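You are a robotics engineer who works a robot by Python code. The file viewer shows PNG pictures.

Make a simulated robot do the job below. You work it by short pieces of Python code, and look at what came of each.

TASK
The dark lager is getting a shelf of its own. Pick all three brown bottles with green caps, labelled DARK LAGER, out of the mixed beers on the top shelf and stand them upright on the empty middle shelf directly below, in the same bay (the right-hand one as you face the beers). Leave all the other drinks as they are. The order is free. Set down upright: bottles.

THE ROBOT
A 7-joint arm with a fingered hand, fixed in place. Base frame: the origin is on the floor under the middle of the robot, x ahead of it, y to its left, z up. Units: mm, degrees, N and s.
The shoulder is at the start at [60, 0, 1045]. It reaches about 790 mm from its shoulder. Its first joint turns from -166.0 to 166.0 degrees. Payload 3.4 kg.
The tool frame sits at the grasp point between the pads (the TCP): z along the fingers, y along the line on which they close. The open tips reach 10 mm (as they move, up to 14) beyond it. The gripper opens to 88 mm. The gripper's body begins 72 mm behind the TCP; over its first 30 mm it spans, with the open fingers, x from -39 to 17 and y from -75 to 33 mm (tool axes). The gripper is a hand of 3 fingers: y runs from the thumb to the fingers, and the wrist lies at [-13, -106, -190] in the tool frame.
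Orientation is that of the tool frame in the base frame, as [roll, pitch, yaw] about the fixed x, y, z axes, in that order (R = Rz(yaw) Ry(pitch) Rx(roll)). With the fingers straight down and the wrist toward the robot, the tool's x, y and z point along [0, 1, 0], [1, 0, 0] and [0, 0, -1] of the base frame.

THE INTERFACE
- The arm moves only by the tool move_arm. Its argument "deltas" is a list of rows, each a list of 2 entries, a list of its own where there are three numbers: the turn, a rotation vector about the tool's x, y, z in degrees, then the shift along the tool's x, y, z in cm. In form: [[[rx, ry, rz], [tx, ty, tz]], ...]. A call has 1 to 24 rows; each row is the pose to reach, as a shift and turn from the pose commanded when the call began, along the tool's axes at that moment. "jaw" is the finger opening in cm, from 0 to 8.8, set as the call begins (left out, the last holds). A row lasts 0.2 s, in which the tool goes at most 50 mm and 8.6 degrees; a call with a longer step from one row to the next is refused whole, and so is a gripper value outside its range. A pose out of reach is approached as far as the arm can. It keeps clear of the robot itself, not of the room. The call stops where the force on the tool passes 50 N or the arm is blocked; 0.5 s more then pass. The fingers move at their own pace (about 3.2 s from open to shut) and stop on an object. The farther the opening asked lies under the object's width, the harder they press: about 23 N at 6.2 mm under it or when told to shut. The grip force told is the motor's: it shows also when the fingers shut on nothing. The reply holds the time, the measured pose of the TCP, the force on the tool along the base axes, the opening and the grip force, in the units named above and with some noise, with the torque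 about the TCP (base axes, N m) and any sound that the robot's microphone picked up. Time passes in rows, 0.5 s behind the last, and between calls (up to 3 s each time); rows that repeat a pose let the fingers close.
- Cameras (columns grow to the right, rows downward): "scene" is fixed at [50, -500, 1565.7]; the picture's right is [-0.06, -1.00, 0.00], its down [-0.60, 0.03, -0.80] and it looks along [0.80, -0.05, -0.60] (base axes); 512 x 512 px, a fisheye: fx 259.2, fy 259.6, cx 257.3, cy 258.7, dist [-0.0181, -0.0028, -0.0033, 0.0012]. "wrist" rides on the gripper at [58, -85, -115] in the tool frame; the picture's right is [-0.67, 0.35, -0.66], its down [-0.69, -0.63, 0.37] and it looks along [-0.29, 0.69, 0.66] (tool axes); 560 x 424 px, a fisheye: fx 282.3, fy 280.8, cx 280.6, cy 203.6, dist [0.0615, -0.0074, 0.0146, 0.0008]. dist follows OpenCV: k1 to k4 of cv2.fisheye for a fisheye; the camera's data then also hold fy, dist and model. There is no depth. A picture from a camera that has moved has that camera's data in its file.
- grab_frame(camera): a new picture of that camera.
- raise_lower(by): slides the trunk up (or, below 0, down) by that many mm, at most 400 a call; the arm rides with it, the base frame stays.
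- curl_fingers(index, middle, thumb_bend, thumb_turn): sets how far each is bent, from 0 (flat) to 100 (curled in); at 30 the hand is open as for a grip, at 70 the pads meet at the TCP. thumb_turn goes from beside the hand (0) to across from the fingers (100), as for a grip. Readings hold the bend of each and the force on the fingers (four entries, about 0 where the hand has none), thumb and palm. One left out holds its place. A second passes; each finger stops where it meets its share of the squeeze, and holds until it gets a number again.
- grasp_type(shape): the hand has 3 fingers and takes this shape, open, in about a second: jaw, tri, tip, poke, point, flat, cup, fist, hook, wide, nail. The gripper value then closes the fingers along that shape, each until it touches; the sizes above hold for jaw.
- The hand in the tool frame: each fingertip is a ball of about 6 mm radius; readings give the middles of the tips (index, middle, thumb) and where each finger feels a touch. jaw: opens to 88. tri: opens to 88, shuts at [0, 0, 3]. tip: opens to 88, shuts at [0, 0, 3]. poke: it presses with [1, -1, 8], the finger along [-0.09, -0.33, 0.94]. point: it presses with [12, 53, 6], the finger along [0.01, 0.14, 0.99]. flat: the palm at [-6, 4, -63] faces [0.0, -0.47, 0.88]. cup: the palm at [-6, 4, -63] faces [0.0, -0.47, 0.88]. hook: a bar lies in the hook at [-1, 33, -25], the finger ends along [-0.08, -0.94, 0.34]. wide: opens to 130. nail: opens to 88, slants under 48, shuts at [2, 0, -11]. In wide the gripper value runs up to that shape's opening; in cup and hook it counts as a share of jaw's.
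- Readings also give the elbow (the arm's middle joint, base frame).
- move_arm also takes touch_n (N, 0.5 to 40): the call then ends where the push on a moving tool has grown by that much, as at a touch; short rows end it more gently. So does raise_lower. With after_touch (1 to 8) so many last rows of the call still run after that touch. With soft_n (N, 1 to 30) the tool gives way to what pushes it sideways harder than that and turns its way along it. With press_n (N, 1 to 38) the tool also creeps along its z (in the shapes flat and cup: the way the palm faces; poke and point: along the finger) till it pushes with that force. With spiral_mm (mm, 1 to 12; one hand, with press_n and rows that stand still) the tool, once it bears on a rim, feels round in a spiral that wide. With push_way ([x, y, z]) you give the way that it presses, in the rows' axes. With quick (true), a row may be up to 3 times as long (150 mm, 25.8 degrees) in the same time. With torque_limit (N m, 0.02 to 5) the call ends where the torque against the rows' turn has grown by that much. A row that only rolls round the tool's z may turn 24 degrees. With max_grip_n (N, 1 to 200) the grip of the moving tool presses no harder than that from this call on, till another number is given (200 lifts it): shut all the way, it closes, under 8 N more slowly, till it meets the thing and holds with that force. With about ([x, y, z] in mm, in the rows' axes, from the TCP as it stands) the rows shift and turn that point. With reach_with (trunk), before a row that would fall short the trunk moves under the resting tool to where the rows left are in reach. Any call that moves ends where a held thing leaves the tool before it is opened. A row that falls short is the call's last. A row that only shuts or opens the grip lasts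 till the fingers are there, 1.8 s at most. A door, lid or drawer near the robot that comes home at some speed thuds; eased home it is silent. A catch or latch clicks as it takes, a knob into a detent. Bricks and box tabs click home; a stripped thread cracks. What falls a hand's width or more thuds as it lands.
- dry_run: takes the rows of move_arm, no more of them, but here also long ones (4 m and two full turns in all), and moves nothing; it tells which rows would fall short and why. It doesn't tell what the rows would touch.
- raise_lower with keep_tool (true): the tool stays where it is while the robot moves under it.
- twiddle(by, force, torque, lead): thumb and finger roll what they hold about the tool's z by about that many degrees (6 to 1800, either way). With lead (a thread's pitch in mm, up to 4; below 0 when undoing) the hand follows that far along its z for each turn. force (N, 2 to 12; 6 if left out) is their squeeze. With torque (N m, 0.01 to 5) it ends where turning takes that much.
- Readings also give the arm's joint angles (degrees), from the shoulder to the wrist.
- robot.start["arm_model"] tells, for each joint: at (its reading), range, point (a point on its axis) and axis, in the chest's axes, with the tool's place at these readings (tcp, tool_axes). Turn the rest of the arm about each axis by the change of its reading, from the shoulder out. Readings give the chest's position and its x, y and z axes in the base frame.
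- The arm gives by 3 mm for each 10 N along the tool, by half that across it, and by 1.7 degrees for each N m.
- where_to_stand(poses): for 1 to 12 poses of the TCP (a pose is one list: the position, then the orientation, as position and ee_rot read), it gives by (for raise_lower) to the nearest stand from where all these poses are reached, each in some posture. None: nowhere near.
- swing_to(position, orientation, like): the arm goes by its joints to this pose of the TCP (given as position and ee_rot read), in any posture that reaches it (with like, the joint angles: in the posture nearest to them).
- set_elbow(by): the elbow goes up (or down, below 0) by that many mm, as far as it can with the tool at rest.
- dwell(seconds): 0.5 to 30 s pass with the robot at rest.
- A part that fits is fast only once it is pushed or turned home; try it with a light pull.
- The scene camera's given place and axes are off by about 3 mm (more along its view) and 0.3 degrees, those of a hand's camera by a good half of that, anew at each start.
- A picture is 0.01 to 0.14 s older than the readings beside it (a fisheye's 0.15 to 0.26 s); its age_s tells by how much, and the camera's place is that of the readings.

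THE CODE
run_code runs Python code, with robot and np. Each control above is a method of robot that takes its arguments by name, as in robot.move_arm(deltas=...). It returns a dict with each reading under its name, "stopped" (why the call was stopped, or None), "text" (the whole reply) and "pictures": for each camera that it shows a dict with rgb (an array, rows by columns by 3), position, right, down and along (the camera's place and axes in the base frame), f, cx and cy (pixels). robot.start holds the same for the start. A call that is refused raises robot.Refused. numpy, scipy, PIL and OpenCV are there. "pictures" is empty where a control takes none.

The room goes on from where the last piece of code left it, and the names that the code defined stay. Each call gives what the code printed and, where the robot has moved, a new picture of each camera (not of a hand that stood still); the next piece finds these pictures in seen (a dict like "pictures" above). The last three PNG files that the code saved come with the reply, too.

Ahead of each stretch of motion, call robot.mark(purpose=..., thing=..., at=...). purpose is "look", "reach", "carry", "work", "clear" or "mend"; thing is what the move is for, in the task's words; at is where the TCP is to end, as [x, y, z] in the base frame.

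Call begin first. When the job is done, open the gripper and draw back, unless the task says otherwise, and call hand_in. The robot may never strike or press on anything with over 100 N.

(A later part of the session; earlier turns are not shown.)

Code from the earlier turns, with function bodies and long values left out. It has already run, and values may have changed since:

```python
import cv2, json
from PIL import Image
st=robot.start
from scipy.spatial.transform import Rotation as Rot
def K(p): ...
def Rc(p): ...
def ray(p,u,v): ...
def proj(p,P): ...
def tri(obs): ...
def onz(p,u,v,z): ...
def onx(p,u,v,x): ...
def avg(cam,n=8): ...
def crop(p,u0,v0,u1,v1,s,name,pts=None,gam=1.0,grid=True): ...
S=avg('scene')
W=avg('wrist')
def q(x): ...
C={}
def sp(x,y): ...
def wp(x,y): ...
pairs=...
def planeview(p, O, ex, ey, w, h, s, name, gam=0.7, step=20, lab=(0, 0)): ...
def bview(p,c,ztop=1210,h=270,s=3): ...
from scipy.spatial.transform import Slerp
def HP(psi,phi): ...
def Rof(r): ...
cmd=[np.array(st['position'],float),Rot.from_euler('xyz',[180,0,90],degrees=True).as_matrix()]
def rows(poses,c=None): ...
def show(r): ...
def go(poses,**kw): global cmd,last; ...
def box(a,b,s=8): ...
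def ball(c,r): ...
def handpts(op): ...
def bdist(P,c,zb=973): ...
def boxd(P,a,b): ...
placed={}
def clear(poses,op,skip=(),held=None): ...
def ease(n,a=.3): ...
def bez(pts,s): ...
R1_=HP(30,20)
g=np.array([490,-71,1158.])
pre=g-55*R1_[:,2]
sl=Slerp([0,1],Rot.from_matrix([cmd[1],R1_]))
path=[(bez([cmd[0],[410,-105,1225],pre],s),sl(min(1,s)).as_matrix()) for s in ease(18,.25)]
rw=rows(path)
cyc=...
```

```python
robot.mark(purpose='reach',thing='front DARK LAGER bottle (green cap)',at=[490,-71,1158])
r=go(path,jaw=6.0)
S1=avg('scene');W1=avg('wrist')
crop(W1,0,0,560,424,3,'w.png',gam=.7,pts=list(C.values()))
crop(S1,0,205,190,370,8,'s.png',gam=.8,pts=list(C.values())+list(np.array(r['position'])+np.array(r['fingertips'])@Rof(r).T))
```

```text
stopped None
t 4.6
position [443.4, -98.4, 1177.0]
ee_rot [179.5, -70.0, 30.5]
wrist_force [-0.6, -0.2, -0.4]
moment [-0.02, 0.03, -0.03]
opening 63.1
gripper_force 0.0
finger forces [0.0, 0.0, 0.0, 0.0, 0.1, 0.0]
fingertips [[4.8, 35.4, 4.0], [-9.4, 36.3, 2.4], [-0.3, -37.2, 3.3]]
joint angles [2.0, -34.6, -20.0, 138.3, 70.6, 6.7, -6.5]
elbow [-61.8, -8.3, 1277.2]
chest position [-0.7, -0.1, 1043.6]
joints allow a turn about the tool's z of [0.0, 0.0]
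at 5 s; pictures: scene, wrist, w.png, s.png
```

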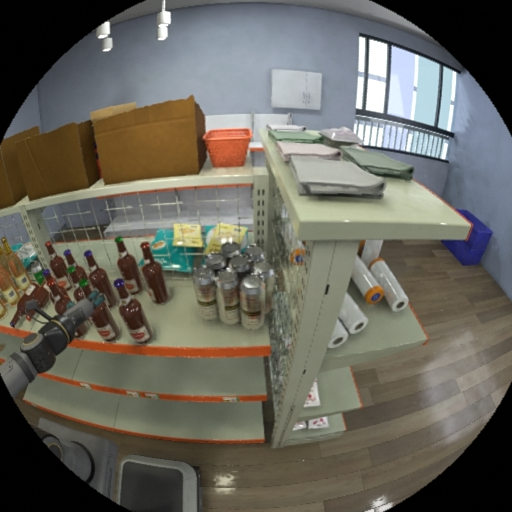

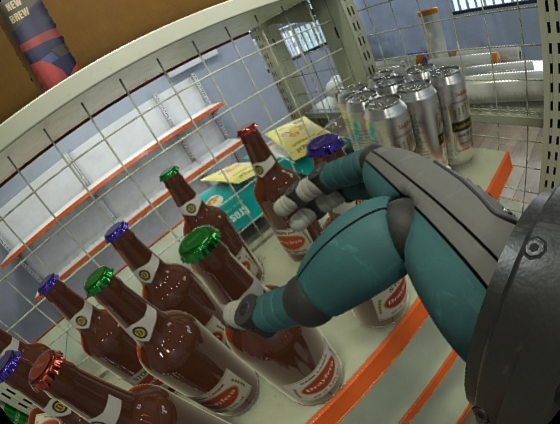

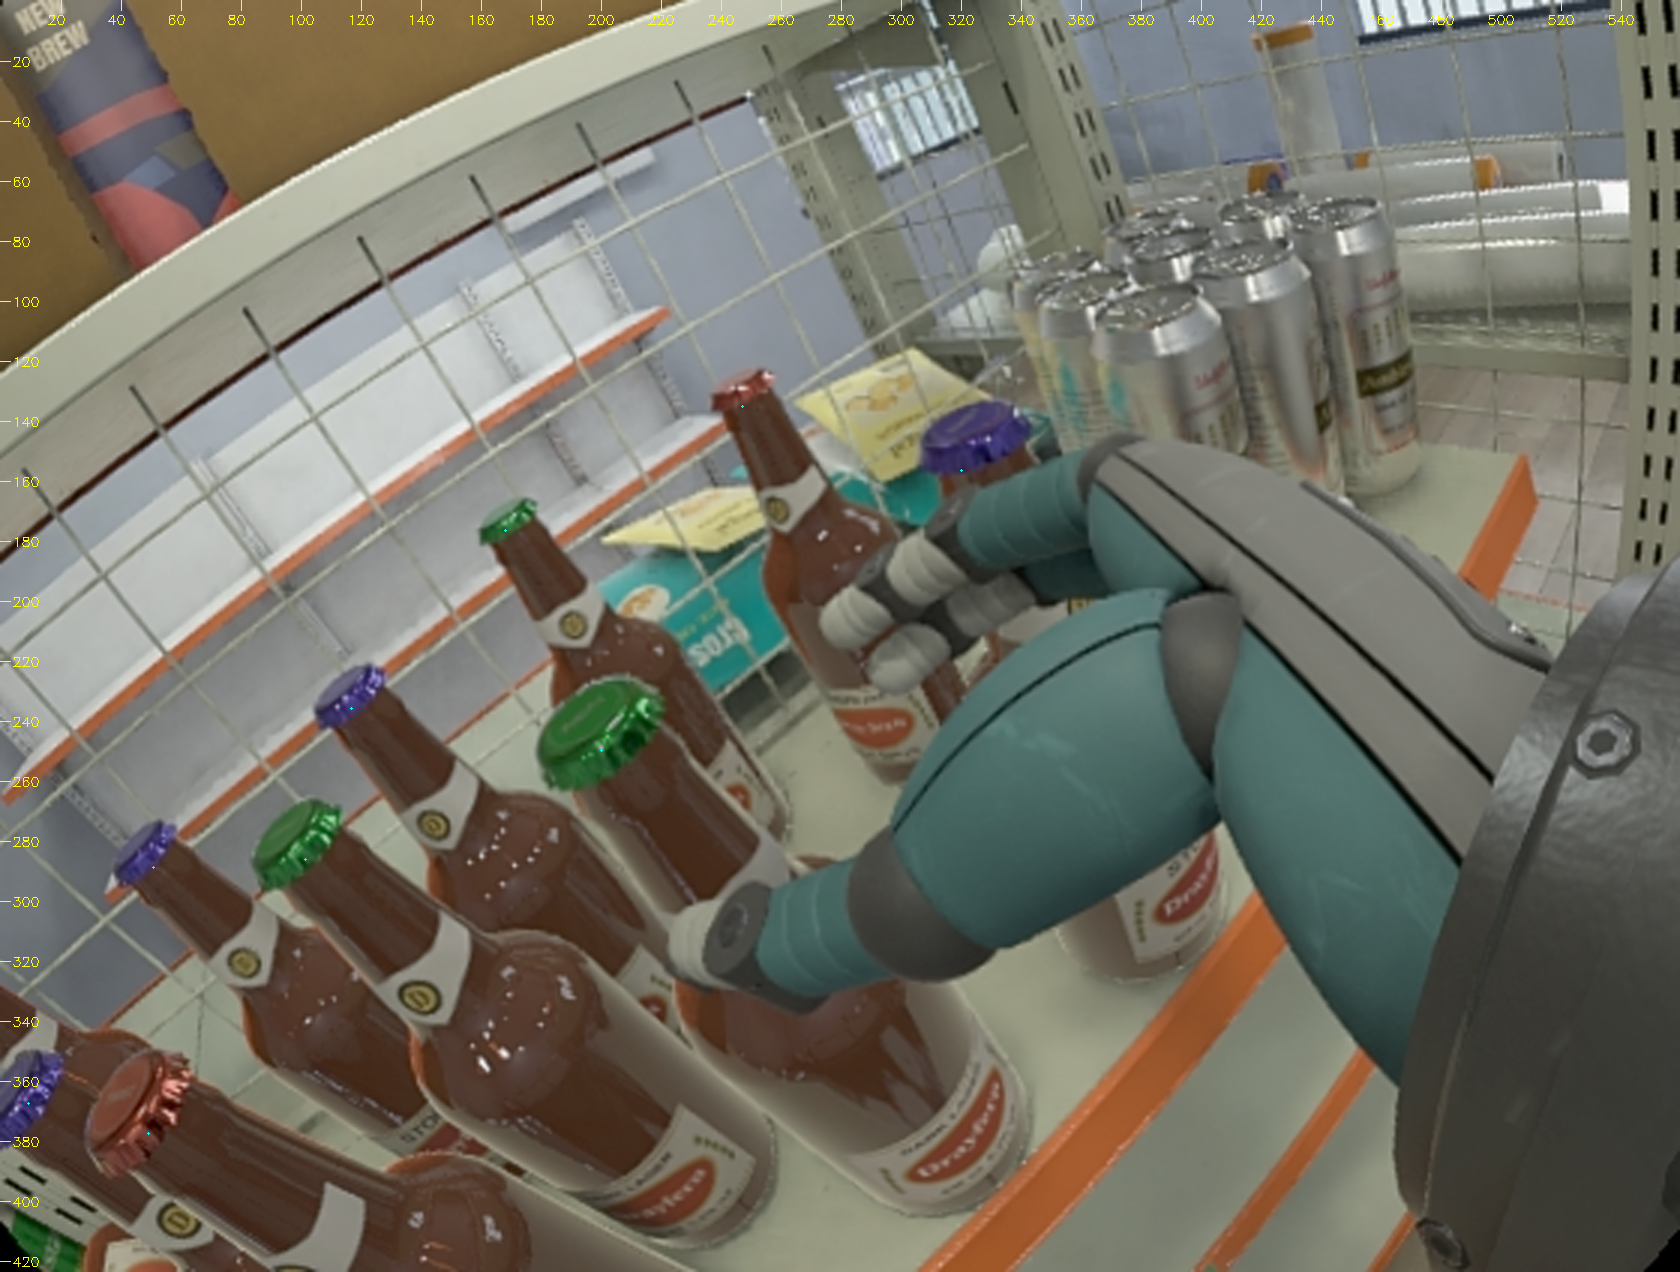

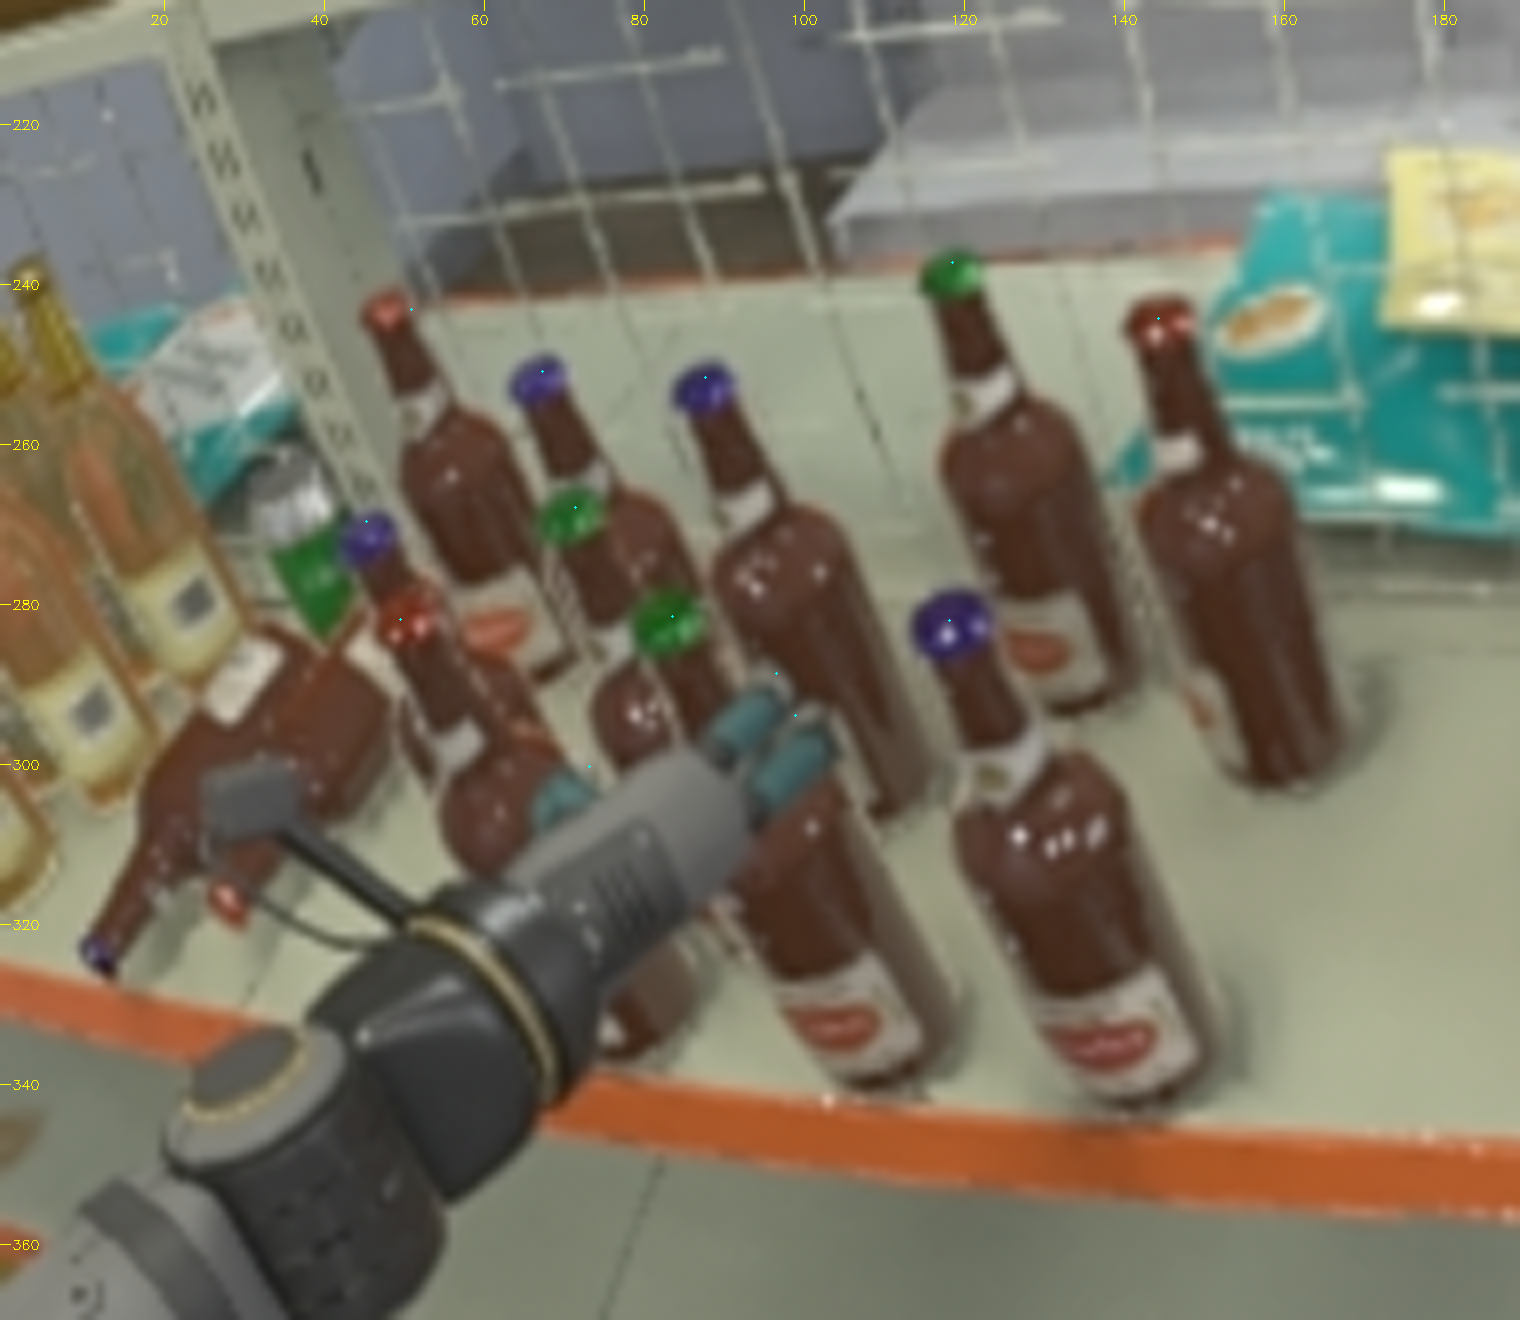

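```python
from scipy.optimize import least_squares
def capc(p,P,col,dbg=None):
    uv=proj(p,P)[0];rad=p['f']*15/np.linalg.norm(P-p['position'])*1.15
    s=6;R=int(rad*1.6+3);u0,v0=int(uv[0])-R,int(uv[1])-R
    if u0<0 or v0<0 or u0+2*R>p['rgb'].shape[1] or v0+2*R>p['rgb'].shape[0]: return None
    im=cv2.resize(p['rgb'][v0:v0+2*R,u0:u0+2*R],None,fx=s,fy=s,interpolation=cv2.INTER_CUBIC);f=im.astype(float)+3
    r,g,b=f[...,0],f[...,1],f[...,2]
    m={'G':(g>1.28*r)&(g>1.28*b),'B':(b>1.45*g)&(b>1.2*r)}[col].astype(np.uint8)
    n,l,stt,cen=cv2.connectedComponentsWithStats(m)
    if n<2: return None
    k=1+np.argmax(stt[1:,4]);h=cv2.convexHull(np.argwhere(l==k)[:,::-1].astype(np.int32));M=cv2.moments(h)
    if dbg is not None: dbg.append(cv2.resize(cv2.polylines(im.copy(),[h],True,(255,255,0),1),(200,200)))
    return u0+(M['m10']/M['m00']+.5)/s-.5,v0+(M['m01']/M['m00']+.5)/s-.5
dbg=[];OB={}
for n in['G1','G2','G3','B1','B2','B0']:
    OB[n]=[]
    for i,p in enumerate([S1,W,W1]):
        if n=='B0' and i==1: continue
        c=capc(p,C[n]+[0,0,3*(i>0)],n[0],dbg)
        if c: OB[n].append((i,)+c)
    V=[S1,W,W1]
    print(n,[np.round(x,1) for x in tri([(V[i],u,v) for i,u,v in OB[n]])], [np.round(x,1) for x in tri([(V[i],u,v) for i,u,v in OB[n] if i])] if n!='B0' else '')
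while len(dbg)%6: dbg.append(dbg[0]*0)
Image.fromarray(np.vstack([np.hstack(dbg[i:i+6]) for i in range(0,len(dbg),6)])).save('d.png')
for n,o in pairs.items(): OB[n]=[(0,)+o[0][1:],(1,)+o[1][1:]]
OB['top_corner_up'].append((2,q(1524),q(456)));OB['top_corner_low'].append((2,q(1538),q(502)))
def adj(p,d):
    p=dict(p);R=Rc(p);p['position']=p['position']+R@d[:3];R=R@Rot.from_rotvec(d[3:],degrees=True).as_matrix();p['right'],p['down'],p['along']=R.T;return p
names=list(OB)
def cams(x): return [adj(V[0],x[:6])]+[adj(V[i],x[6:12]+x[6+6*i:12+6*i]) for i in range(1,len(V))]
def res(x):
    n0=6+6*len(V);cs=cams(x);X=x[n0:].reshape(-1,3);e=[]
    for k,n in enumerate(names):
        for i,u,v in OB[n]: e+=list((proj(cs[i],X[k])[0]-[u,v])/(.4 if len(n)==2 else .7))
    zs=np.array([X[k,2] for k,n in enumerate(names) if len(n)==2]);e+=list((zs-zs.mean())/.5)
    e+=list(x[:6]/[3,3,5,.3,.3,.3])+list(x[6:12]/[1.7,1.7,3,.17,.17,.17])+list((x[12:n0].reshape(-1,6)/[.7,.7,.7,.15,.15,.15]).ravel())
    return np.array(e)
x0=np.r_[np.zeros(24),np.concatenate([tri([(V[i],u,v) for i,u,v in OB[n]])[0] for n in names])]
so=least_squares(res,x0);print(so.cost,len(so.fun)-len(x0));print(so.x[:24].reshape(-1,6).round(2))
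for k,n in enumerate(names): print(n,so.x[24+3*k:27+3*k].round(1))
```

```text
G1 [array([ 486.8,  -72.3, 1185.9]), array([3. , 1.6, 1.8])] [array([ 488.1,  -72.3, 1186.8]), array([0.8, 0.8])]
G2 [array([ 545.4,    8.8, 1186.5]), array([3.8, 1.9, 2.1])] [array([ 546.6,    9.2, 1187.9]), array([0.6, 0.6])]
G3 [array([ 691.3, -102.6, 1187.7]), array([4.4, 3.4, 2.3])] [array([ 697.3, -103. , 1187.8]), array([1.6, 1.6])]
B1 [array([ 622.3,  -15.4, 1186.3]), array([4.5, 3.1, 2.1])] [array([ 627.4,  -14.6, 1186.4]), array([1.1, 1.1])]
B2 [array([ 635.3,   84.8, 1186.3]), array([4.7, 3.1, 2.1])] [array([ 639.9,   86.9, 1186.7]), array([0.9, 0.9])]
B0 [array([ 482.8, -188.5, 1187.6]), array([2.3, 2.3])] 
4.690381584363316 36
[[ 0.01 -1.88 -2.31  0.16 -0.08  0.1 ]
 [-0.66  1.03  0.96 -0.07 -0.06  0.06]
 [-0.02  0.14  0.17 -0.03  0.01  0.09]
 [-0.09  0.04 -0.12 -0.02 -0.06 -0.05]]
G1 [ 484.6  -71.4 1188.5]
G2 [ 543.2    8.6 1188.9]
G3 [ 690.8 -101.8 1188.7]
B1 [ 620.6  -15.1 1188.3]
B2 [ 633.6   84.3 1188.4]
B0 [ 484.7 -186.3 1188.6]
top_corner_up [ 450.2 -556.   976.5]
top_corner_low [ 439.8 -555.4  945.6]
mid_corner_up [ 452.3 -554.   628.6]
mid_corner_low [ 439.1 -554.4  603.9]
bot_corner [ 386.6 -552.2  142.3]
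tag1 [441.5 235.1 622.3]
tag2 [442.4 -12.3 617.6]
tag3 [441.7 -99.6 620.2]
tag4 [ 441.7 -417.5  619.6]
botseam [382.8 314.9 146.7]
at 5 s; pictures: d.png
```

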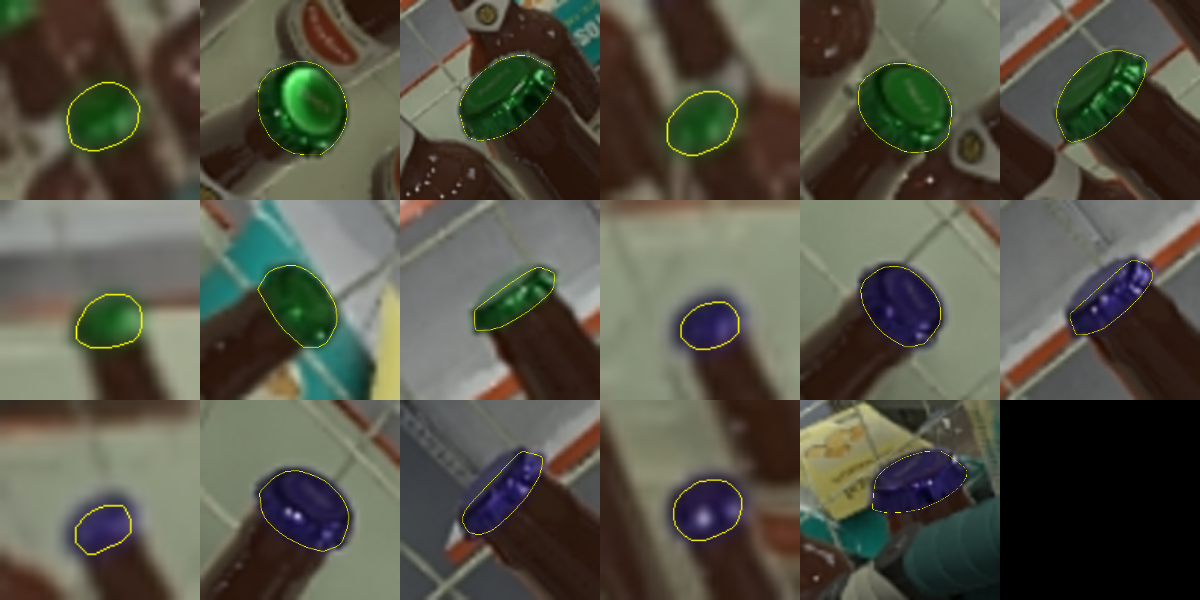

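```python
for k,n in enumerate(names):
    if len(n)==2: C[n]=so.x[24+3*k:27+3*k].copy()
dS,dW=so.x[:6].copy(),so.x[6:12].copy()
Sa=adj(S1,dS);Wa=adj(W,dW);W1a=adj(W1,dW)
C['R1']=tri([(Wa,122.7,111.6),(W1a,q(139),q(1113))])[0];C['B3']=onz(Wa,121,54,1188.5)
C['R2']=tri([(Sa,144.5,244.7),(W1a,q(743),q(390))])[0];C['B4']=onz(Sa,47.7,243.4,1188.5)
print({k:v.round() for k,v in C.items()})
def sync():
    global cmd
    # keep the commanded orientation, take the position from the reading
    cmd=[np.array(last['position'],float),cmd[1]]
g=np.array([C['G1'][0],C['G1'][1],1164.])+[1.0,0.6,0]
path=[(bez([cmd[0],g],s),R1_) for s in ease(5,.4)]
rows(path);print(rows.mx);clear(path,60)
r=go(path)
W2=avg('wrist');S2=avg('scene')
tips=np.array(r['position'])+np.array(r['fingertips'])@Rof(r).T
ax=[[C['G1'][0],C['G1'][1],z] for z in range(1128,1190,10)]
crop(adj(W2,dW),160,130,420,380,5,'w.png',gam=.7,pts=ax+list(tips)+[r['position']])
crop(adj(S2,dS),30,250,150,350,10,'s.png',gam=.8,pts=ax+list(tips))
```

```text
{'G1': array([ 485.,  -71., 1189.]), 'G2': array([ 543.,    9., 1189.]), 'G3': array([ 691., -102., 1189.]), 'B1': array([ 621.,  -15., 1188.]), 'B2': array([ 634.,   84., 1188.]), 'R1': array([ 486.,   61., 1187.]), 'B0': array([ 485., -186., 1189.]), 'R2': array([ 647., -209., 1189.]), 'B3': array([ 533.,  118., 1188.]), 'B4': array([ 702.,  236., 1188.])}
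[16.6  0. ]
{'G1': (14, 2), 'G2': (59, 4), 'R1': (68, 4), 'B0': (25, 1)}
stopped None
t 6.1
position [485.9, -70.4, 1165.2]
ee_rot [179.3, -70.1, 30.7]
wrist_force [-0.9, 0.5, 1.3]
moment [0.01, 0.01, -0.01]
opening 63.1
gripper_force 0.0
finger forces [0.0, 0.0, 0.1, 0.0, 0.0, 0.0]
fingertips [[4.8, 35.4, 4.0], [-9.4, 36.3, 2.4], [-0.3, -37.2, 3.3]]
joint angles [-31.9, -33.3, -38.9, 135.3, 64.9, -12.7, -4.9]
elbow [-30.7, -81.2, 1275.8]
chest position [-0.7, -0.2, 1043.5]
joints allow a turn about the tool's z of [0.0, 0.0]
at 6 s; pictures: scene, wrist, w.png, s.png
```

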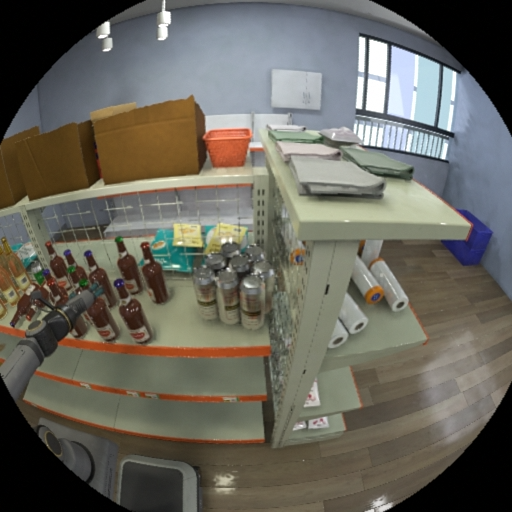

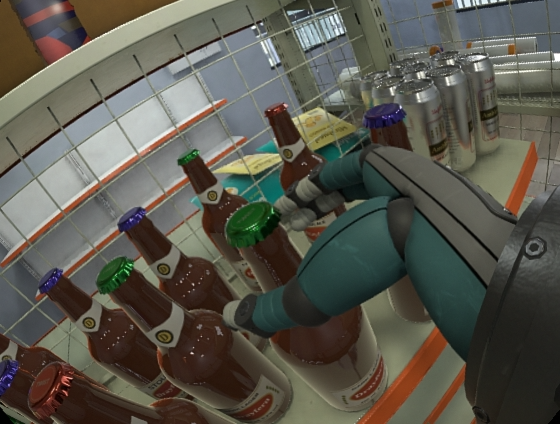

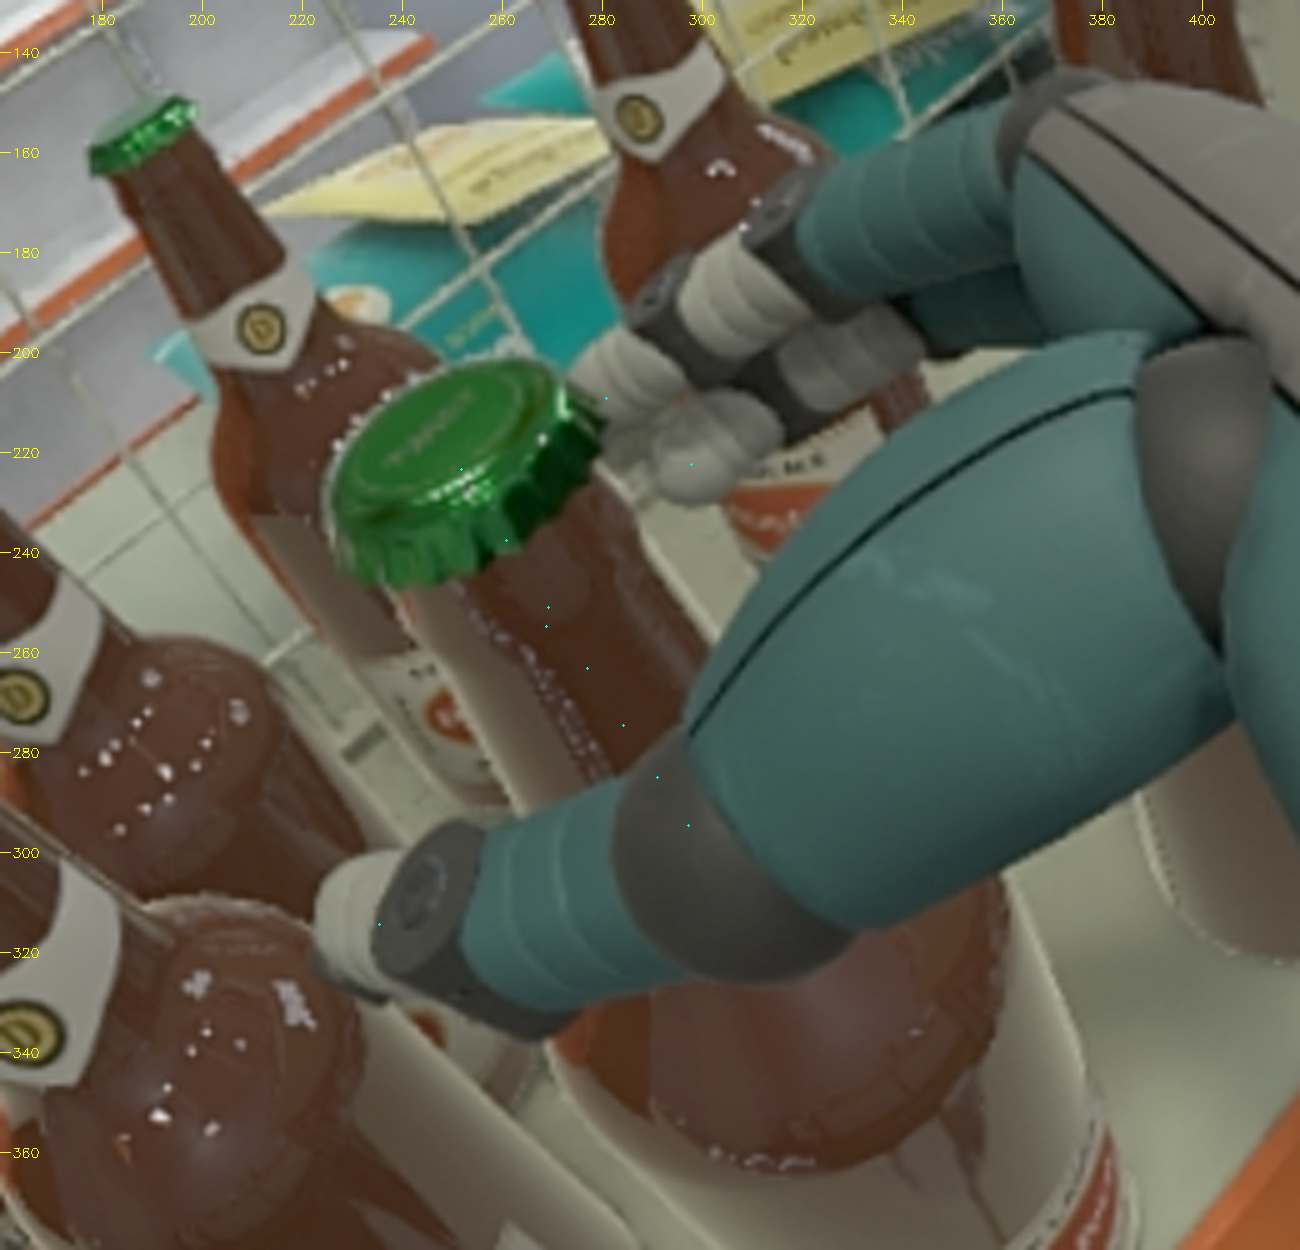

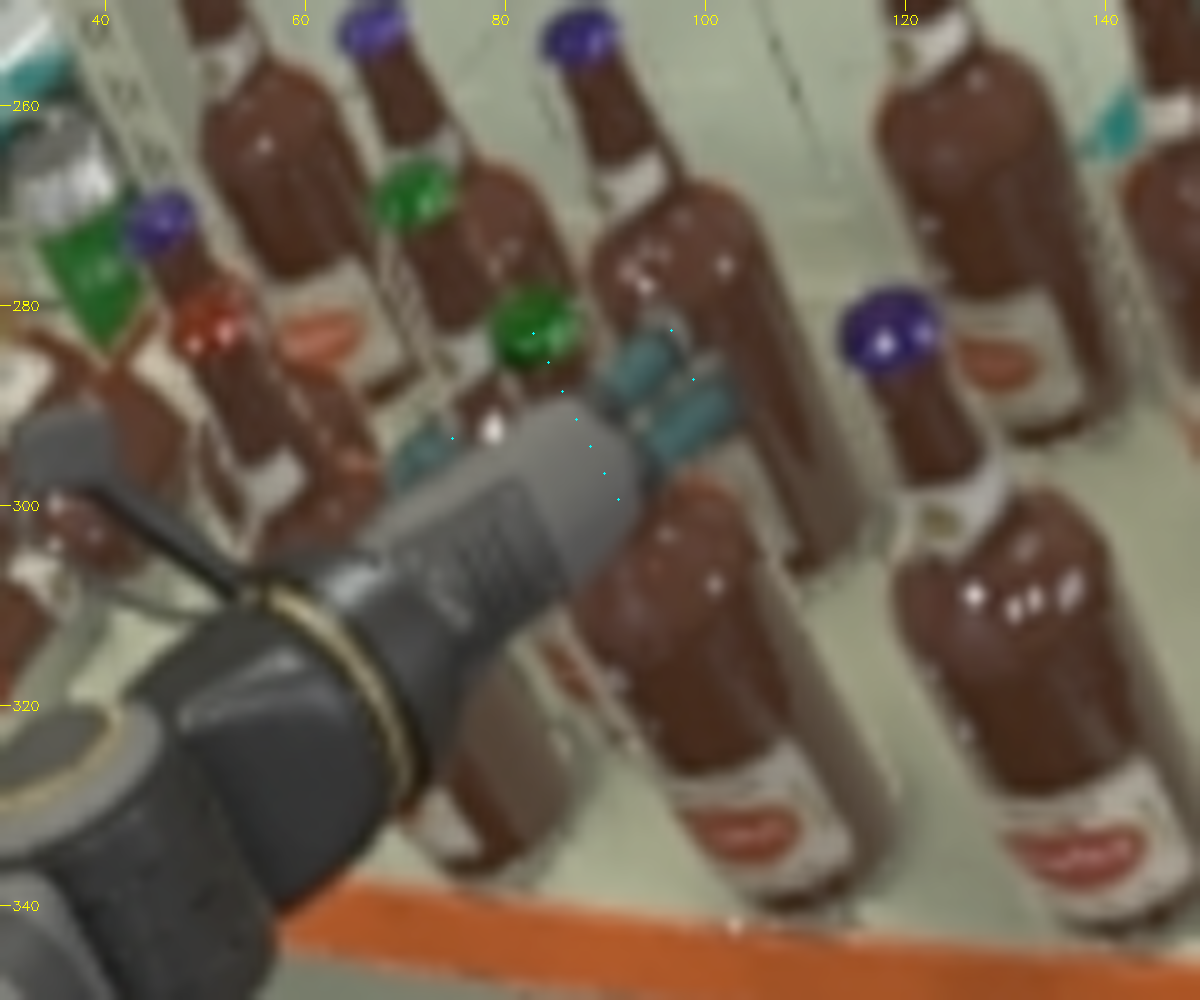

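```python
r=go([tuple(cmd)],jaw=0)
print(r['text'])
W3=avg('wrist',4)
tips=np.array(r['position'])+np.array(r['fingertips'])@Rof(r).T
crop(adj(W3,dW),160,130,420,424,4,'w.png',gam=.7,pts=ax+list(tips))
```

```text
stopped None
t 8.9
position [485.2, -69.8, 1164.4]
ee_rot [179.1, -69.9, 31.0]
wrist_force [0.6, 0.4, -0.8]
moment [0.02, 0.04, 0.02]
opening 23.4
gripper_force 23.1
finger forces [12.2, 7.8, 0.0, 0.0, 20.2, 0.0]
fingertips [[5.7, 18.8, 3.2], [-9.4, 20.8, 3.6], [0.3, -15.1, 1.6]]
joint angles [-31.9, -33.3, -38.9, 135.3, 64.9, -12.6, -4.9]
elbow [-30.7, -81.2, 1275.8]
chest position [-0.5, -0.1, 1043.5]
mean force [0.43, -0.37, 0.18]
touch [[5.2, 16.3, 1.8], [-10.1, 17.4, 3.7], [0.0, -10.8, 1.8]]
joints allow a turn about the tool's z of [0.0, 0.0]
t: 8.9
position: [485.2, -69.8, 1164.4]
ee_rot: [179.1, -69.9, 31.0]
wrist_force: [0.6, 0.4, -0.8]
mean force: [0.43, -0.37, 0.18]
moment: [0.02, 0.04, 0.02]
opening: 23.4
gripper_force: 23.1
shape: jaw
bend: [59.0, 57.0, 61.0, 100.0]
finger forces: [12.2, 7.8, 0.0, 0.0, 20.2, 0.0]
fingertips: [[5.7, 18.8, 3.2], [-9.4, 20.8, 3.6], [0.3, -15.1, 1.6]]
touch: [[5.2, 16.3, 1.8], [-10.1, 17.4, 3.7], [0.0, -10.8, 1.8]]
joint angles: [-31.9, -33.3, -38.9, 135.3, 64.9, -12.6, -4.9]
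elbow: [-30.7, -81.2, 1275.8]
joints allow a turn about the tool's z of: [0.0, 0.0]
trunk travel left (down, up): [-518.0, 72.0]
chest position: [-0.5, -0.1, 1043.5]
chest axes: [[1.0, 0.0, 0.0006], [0.0, 1.0, -0.0004], [-0.0006, 0.0004, 1.0]]
at 9 s; pictures: scene, wrist, w.png
```

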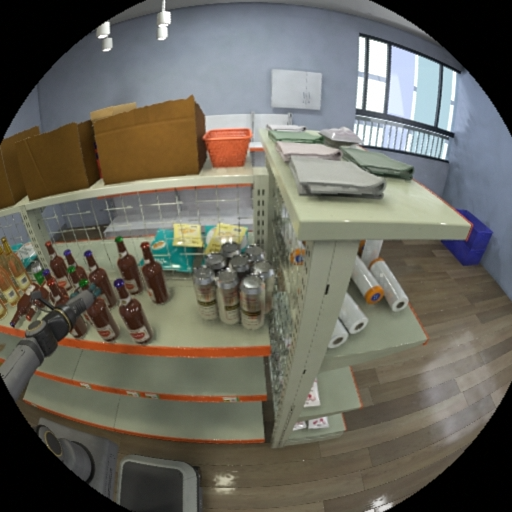

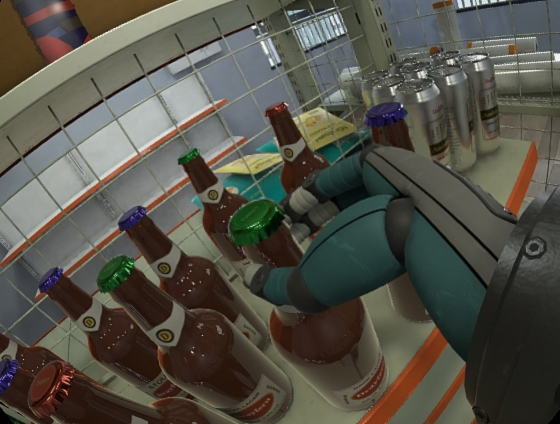

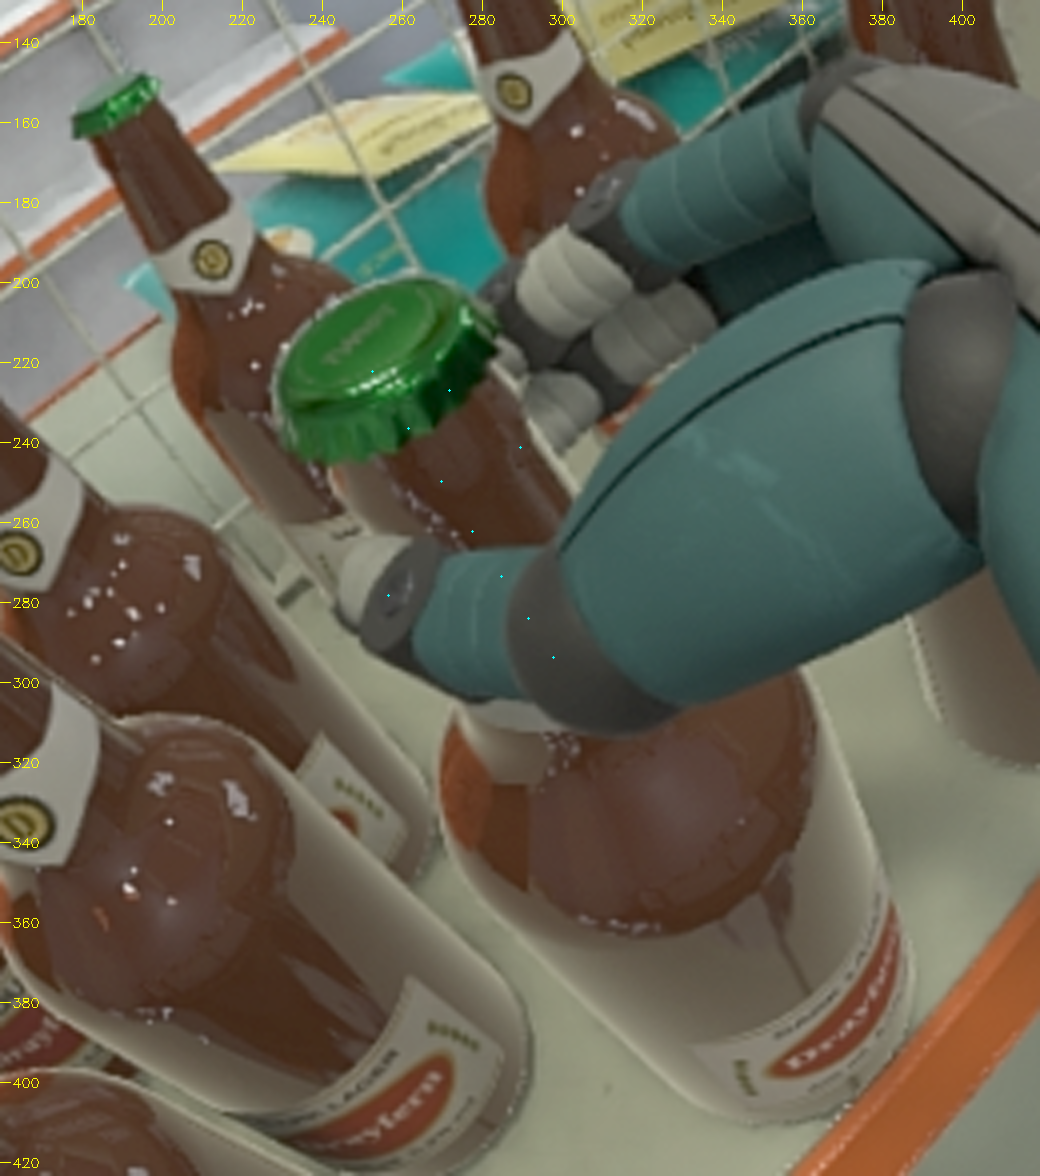

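```python
robot.mark(purpose='carry',thing='front DARK LAGER bottle (green cap)',at=[535,-300,818])
r0=r
path=[(cmd[0]+np.array([0,0,22])*s,R1_) for s in ease(4,.4)]
r=go(path)
W4=avg('wrist',4);S4=avg('scene',4)
print(r.get('touch'))
ax2=[np.array(a)+np.array(r['position'])-np.array(r0['position']) for a in [[C['G1'][0],C['G1'][1],z] for z in range(978,1190,10)]]
crop(adj(W4,dW),160,130,420,424,4,'w.png',gam=.7,pts=ax2)
crop(adj(S4,dS),30,250,150,350,10,'s.png',gam=.8,pts=ax2)
```

```text
stopped None
t 10.1
position [485.7, -71.3, 1185.4]
ee_rot [179.4, -69.9, 30.7]
wrist_force [0.3, 0.2, -7.9]
moment [-0.01, 0.02, 0.01]
opening 21.8
gripper_force 23.1
finger forces [12.1, 7.9, 0.0, 0.0, 19.9, 0.1]
fingertips [[6.1, 17.1, 3.6], [-9.6, 19.8, 2.2], [-0.9, -15.3, 2.5]]
joint angles [-17.6, -29.7, -27.4, 132.1, 87.5, -5.5, -22.2]
elbow [-35.9, -43.8, 1286.3]
chest position [-0.2, -0.2, 1043.5]
touch [[4.6, 15.0, 0.5], [-10.2, 16.7, 4.5], [-0.9, -11.6, 2.1]]
joints allow a turn about the tool's z of [0.0, 0.0]
[[4.6, 15.0, 0.5], [-10.2, 16.7, 4.5], [-0.9, -11.6, 2.1]]
at 10 s; pictures: scene, wrist, w.png, s.png
```

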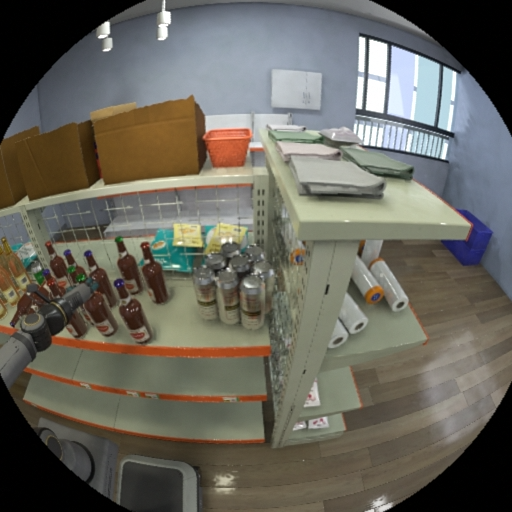

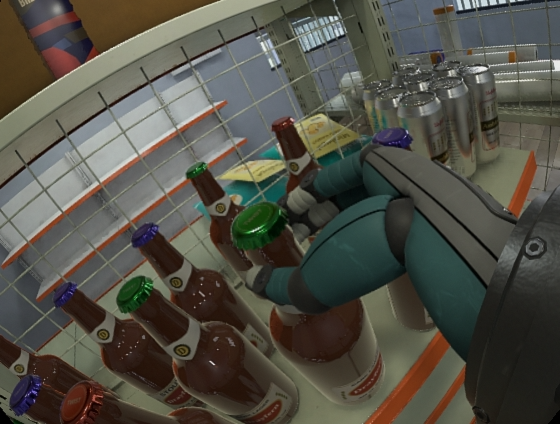

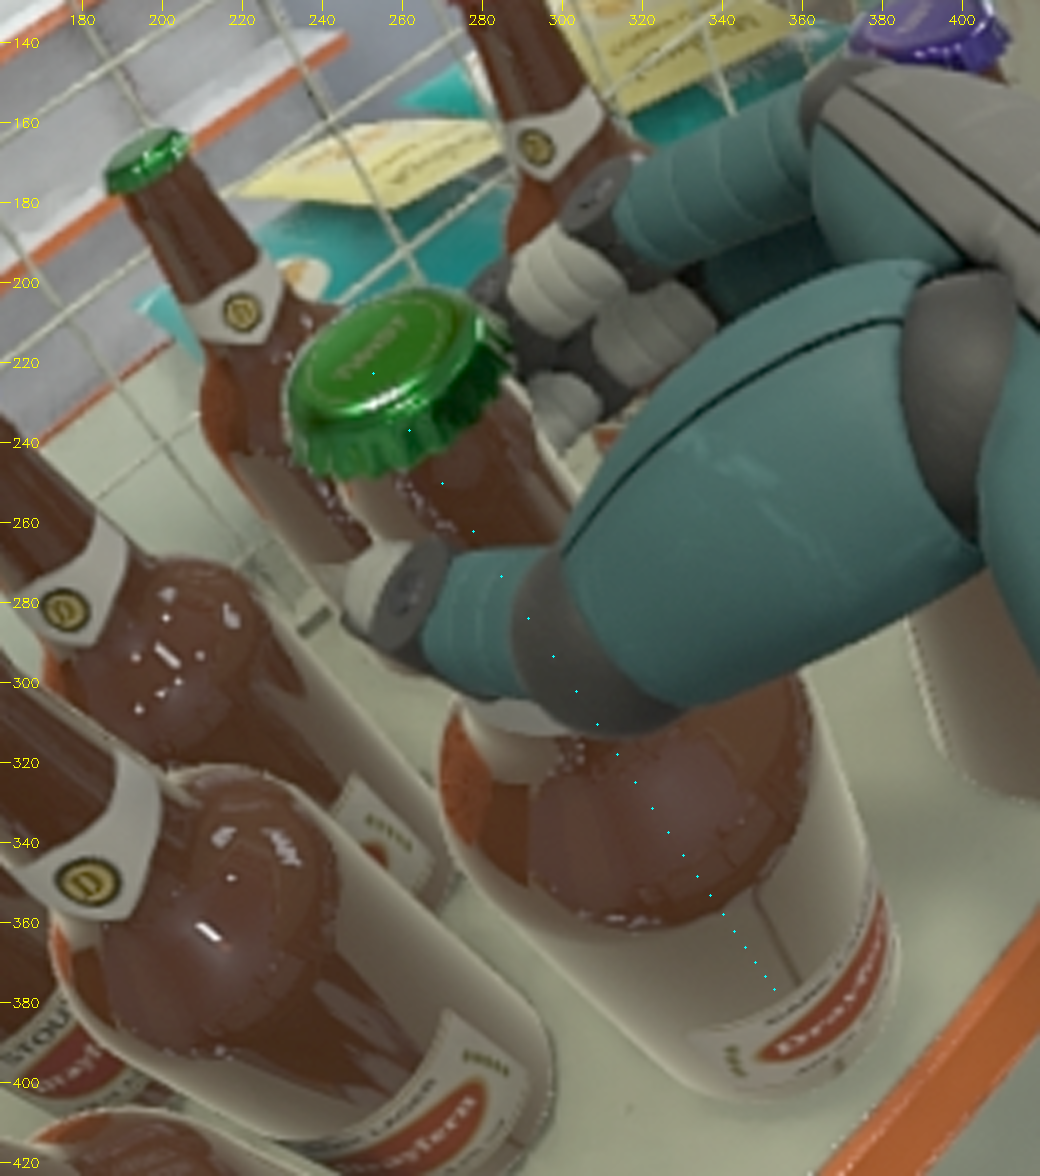

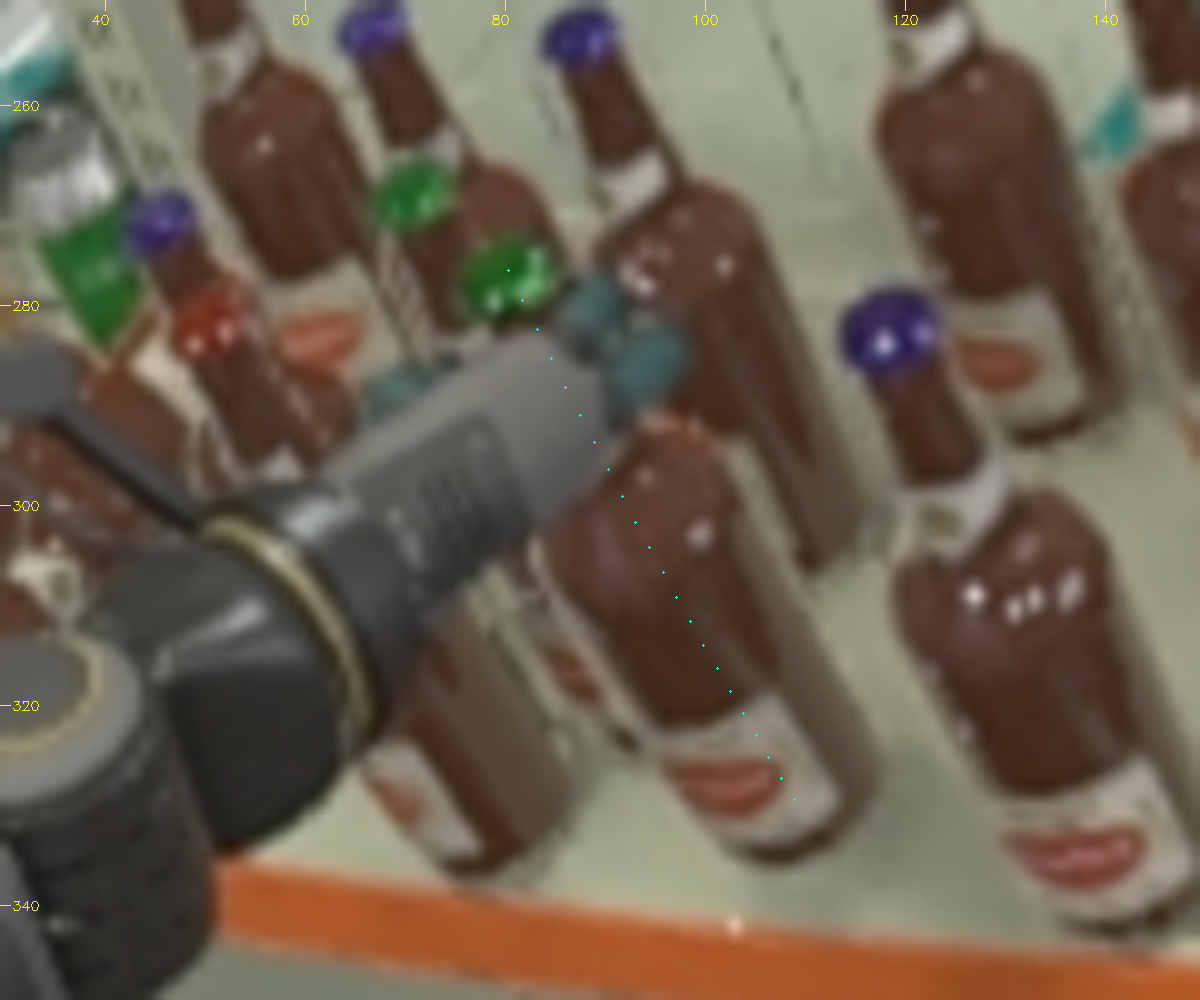

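```python
AM=st['arm_model'];Q0=np.array(AM['at']);PT=np.array(AM['point']);AX=np.array(AM['axis']);RG=np.array(AM['range'])
def fk(qq,cz=1043.6):
    R=np.eye(3);t=np.zeros(3);pts=[];axs=[]
    for i in range(7):
        pts.append(R@PT[i]+t);axs.append(R@AX[i])
        Ri=Rot.from_rotvec(AX[i]*np.radians(qq[i]-Q0[i])).as_matrix();t=t+R@(PT[i]-Ri@PT[i]);R=R@Ri
    o=np.array([-.5,0,cz])
    return R@np.array(AM['tcp'])+t+o,R@np.array(AM['tool_axes']).T,np.array(pts)+o,np.array(axs)
qq=np.array(r['joint angles']);print(fk(qq)[0],r['position'])
for j4 in[100,120,130,135,140,147]:
    a=qq.copy();a[3]=j4;P=fk(a)[2];print(j4,np.linalg.norm(P[5]-P[1]).round())
def ik(qq,p,R,cz=1043.6):
    qq=qq.copy()
    for it in range(60):
        t,Rr,P,A=fk(qq,cz);e=np.r_[(p-t)/300,Rot.from_matrix(R@Rr.T).as_rotvec()]
        if np.linalg.norm(e)<1e-4: break
        J=np.vstack([np.cross(A,t-P).T/300,A.T]);dq=J.T@np.linalg.solve(J@J.T+1e-4*np.eye(6),e)
        qq=qq+np.degrees(dq)*min(1,.1/np.abs(dq).max())
    return qq
def sim(path,qq=None,cz=None,k=2):
    qq=np.array(last['joint angles']) if qq is None else qq;cz=cz or last['chest position'][2]
    for i,(p,R) in enumerate(path):
        qq=ik(qq,p,R,cz)
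        if i%k==k-1: print(i,p.round(),qq.round(),fk(qq,cz)[2][3].round())
    return qq
def spl(wps,n,a=.2):
    # wps: x,y,z,psi,phi ; clamped B-spline through control polygon, eased by arc length
    from scipy.interpolate import BSpline
    w=np.array(wps,float);k=min(3,len(w)-1);t=np.r_[[0]*k,np.linspace(0,1,len(w)-k+1),[1]*k]
    u=np.linspace(0,1,600);X=BSpline(t,w,k)(u);d=np.r_[0,np.cumsum(np.linalg.norm(np.diff(X,axis=0)*[1,1,1,3,3],axis=1))]
    out=[]
    for s in ease(n,a):
        x=np.array([np.interp(s*d[-1],d,X[:,j]) for j in range(5)]);out.append((x[:3],HP(x[3],x[4])))
    return out
c0=list(cmd[0])
path=spl([c0+[30,20],[420,-85,1195,30,20],[375,-130,1195,30,20],[372,-200,1130,32,20],[372,-280,980,35,20],[380,-300,845,33,20],[440,-300,842,30,20],[535,-300,842,30,20]],24)
rows(path);print(rows.mx);clear(path,25,skip=['G1'],held=([0,2,0],190));sim(path)
print(robot.dry_run(deltas=rows(path))['text'])
f=robot.grab_frame(camera='wrist');print(f.keys())
```

```text
[ 486.31780096  -71.43668517 1184.51454417] [485.7, -71.3, 1185.4]
100 421.0
120 348.0
130 307.0
135 286.0
140 264.0
147 233.0
[33.6  1.3]
{'G2': (33, 0), 'R1': (66, 0), 'B0': (42, 3), 'top': (0, 21), 'mid': (28, 19)}
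1 [ 477.  -73. 1187.] [-19. -33. -28. 133.  97.  -7. -33.] [ -44.  -53. 1279.]
3 [ 434.  -87. 1192.] [-27. -49. -34. 138. 108. -18. -53.] [ -90.  -97. 1237.]
5 [ 386. -130. 1184.] [-30. -68. -41. 141. 113. -27. -73.] [-130. -134. 1167.]
7 [ 373. -180. 1143.] [-31. -77. -55. 141. 112. -27. -88.] [-139. -154. 1120.]
9 [ 372. -219. 1089.] [ -33.  -85.  -69.  139.  108.  -25. -101.] [-139. -168. 1080.]
11 [ 372. -251. 1030.] [ -35.  -93.  -81.  135.  106.  -25. -115.] [-135. -177. 1035.]
13 [ 374. -275.  967.] [ -36. -102.  -91.  130.  105.  -25. -128.] [-127. -177.  990.]
15 [ 380. -291.  903.] [ -37. -110.  -99.  123.  103.  -24. -139.] [-114. -173.  950.]
17 [ 415. -299.  850.] [ -45. -112. -105.  116.   96.  -15. -137.] [ -85. -191.  937.]
19 [ 481. -300.  842.] [ -59. -116. -101.  108.   68.  -14. -109.] [ -30. -216.  923.]
21 [ 526. -300.  842.] [ -69. -121.  -95.  100.   61.  -17. -105.] [  13. -219.  906.]
23 [ 535. -300.  842.] [ -71. -122.  -94.   99.   60.  -17. -105.] [  22. -220.  905.]
would fall short: row 8, 9, 10, 11, 12, 13, 14, 15, 16, 17, 18, 19, 20 (row 8: the arm would meet the robot's body; short by 31.0 mm and 1.0 degrees; another posture of the arm reaches the last pose; with reach_with the robot looks for a place from which the rows are in reach)
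fingertips at the last pose, as now bent (base frame): [[548.0, -313.0, 847.0], [544.0, -317.0, 832.0], [529.0, -286.0, 840.0]]
dict_keys(['stopped', 'text', 'taken', 'pictures'])
at 10 s; pictures: scene, wrist
```

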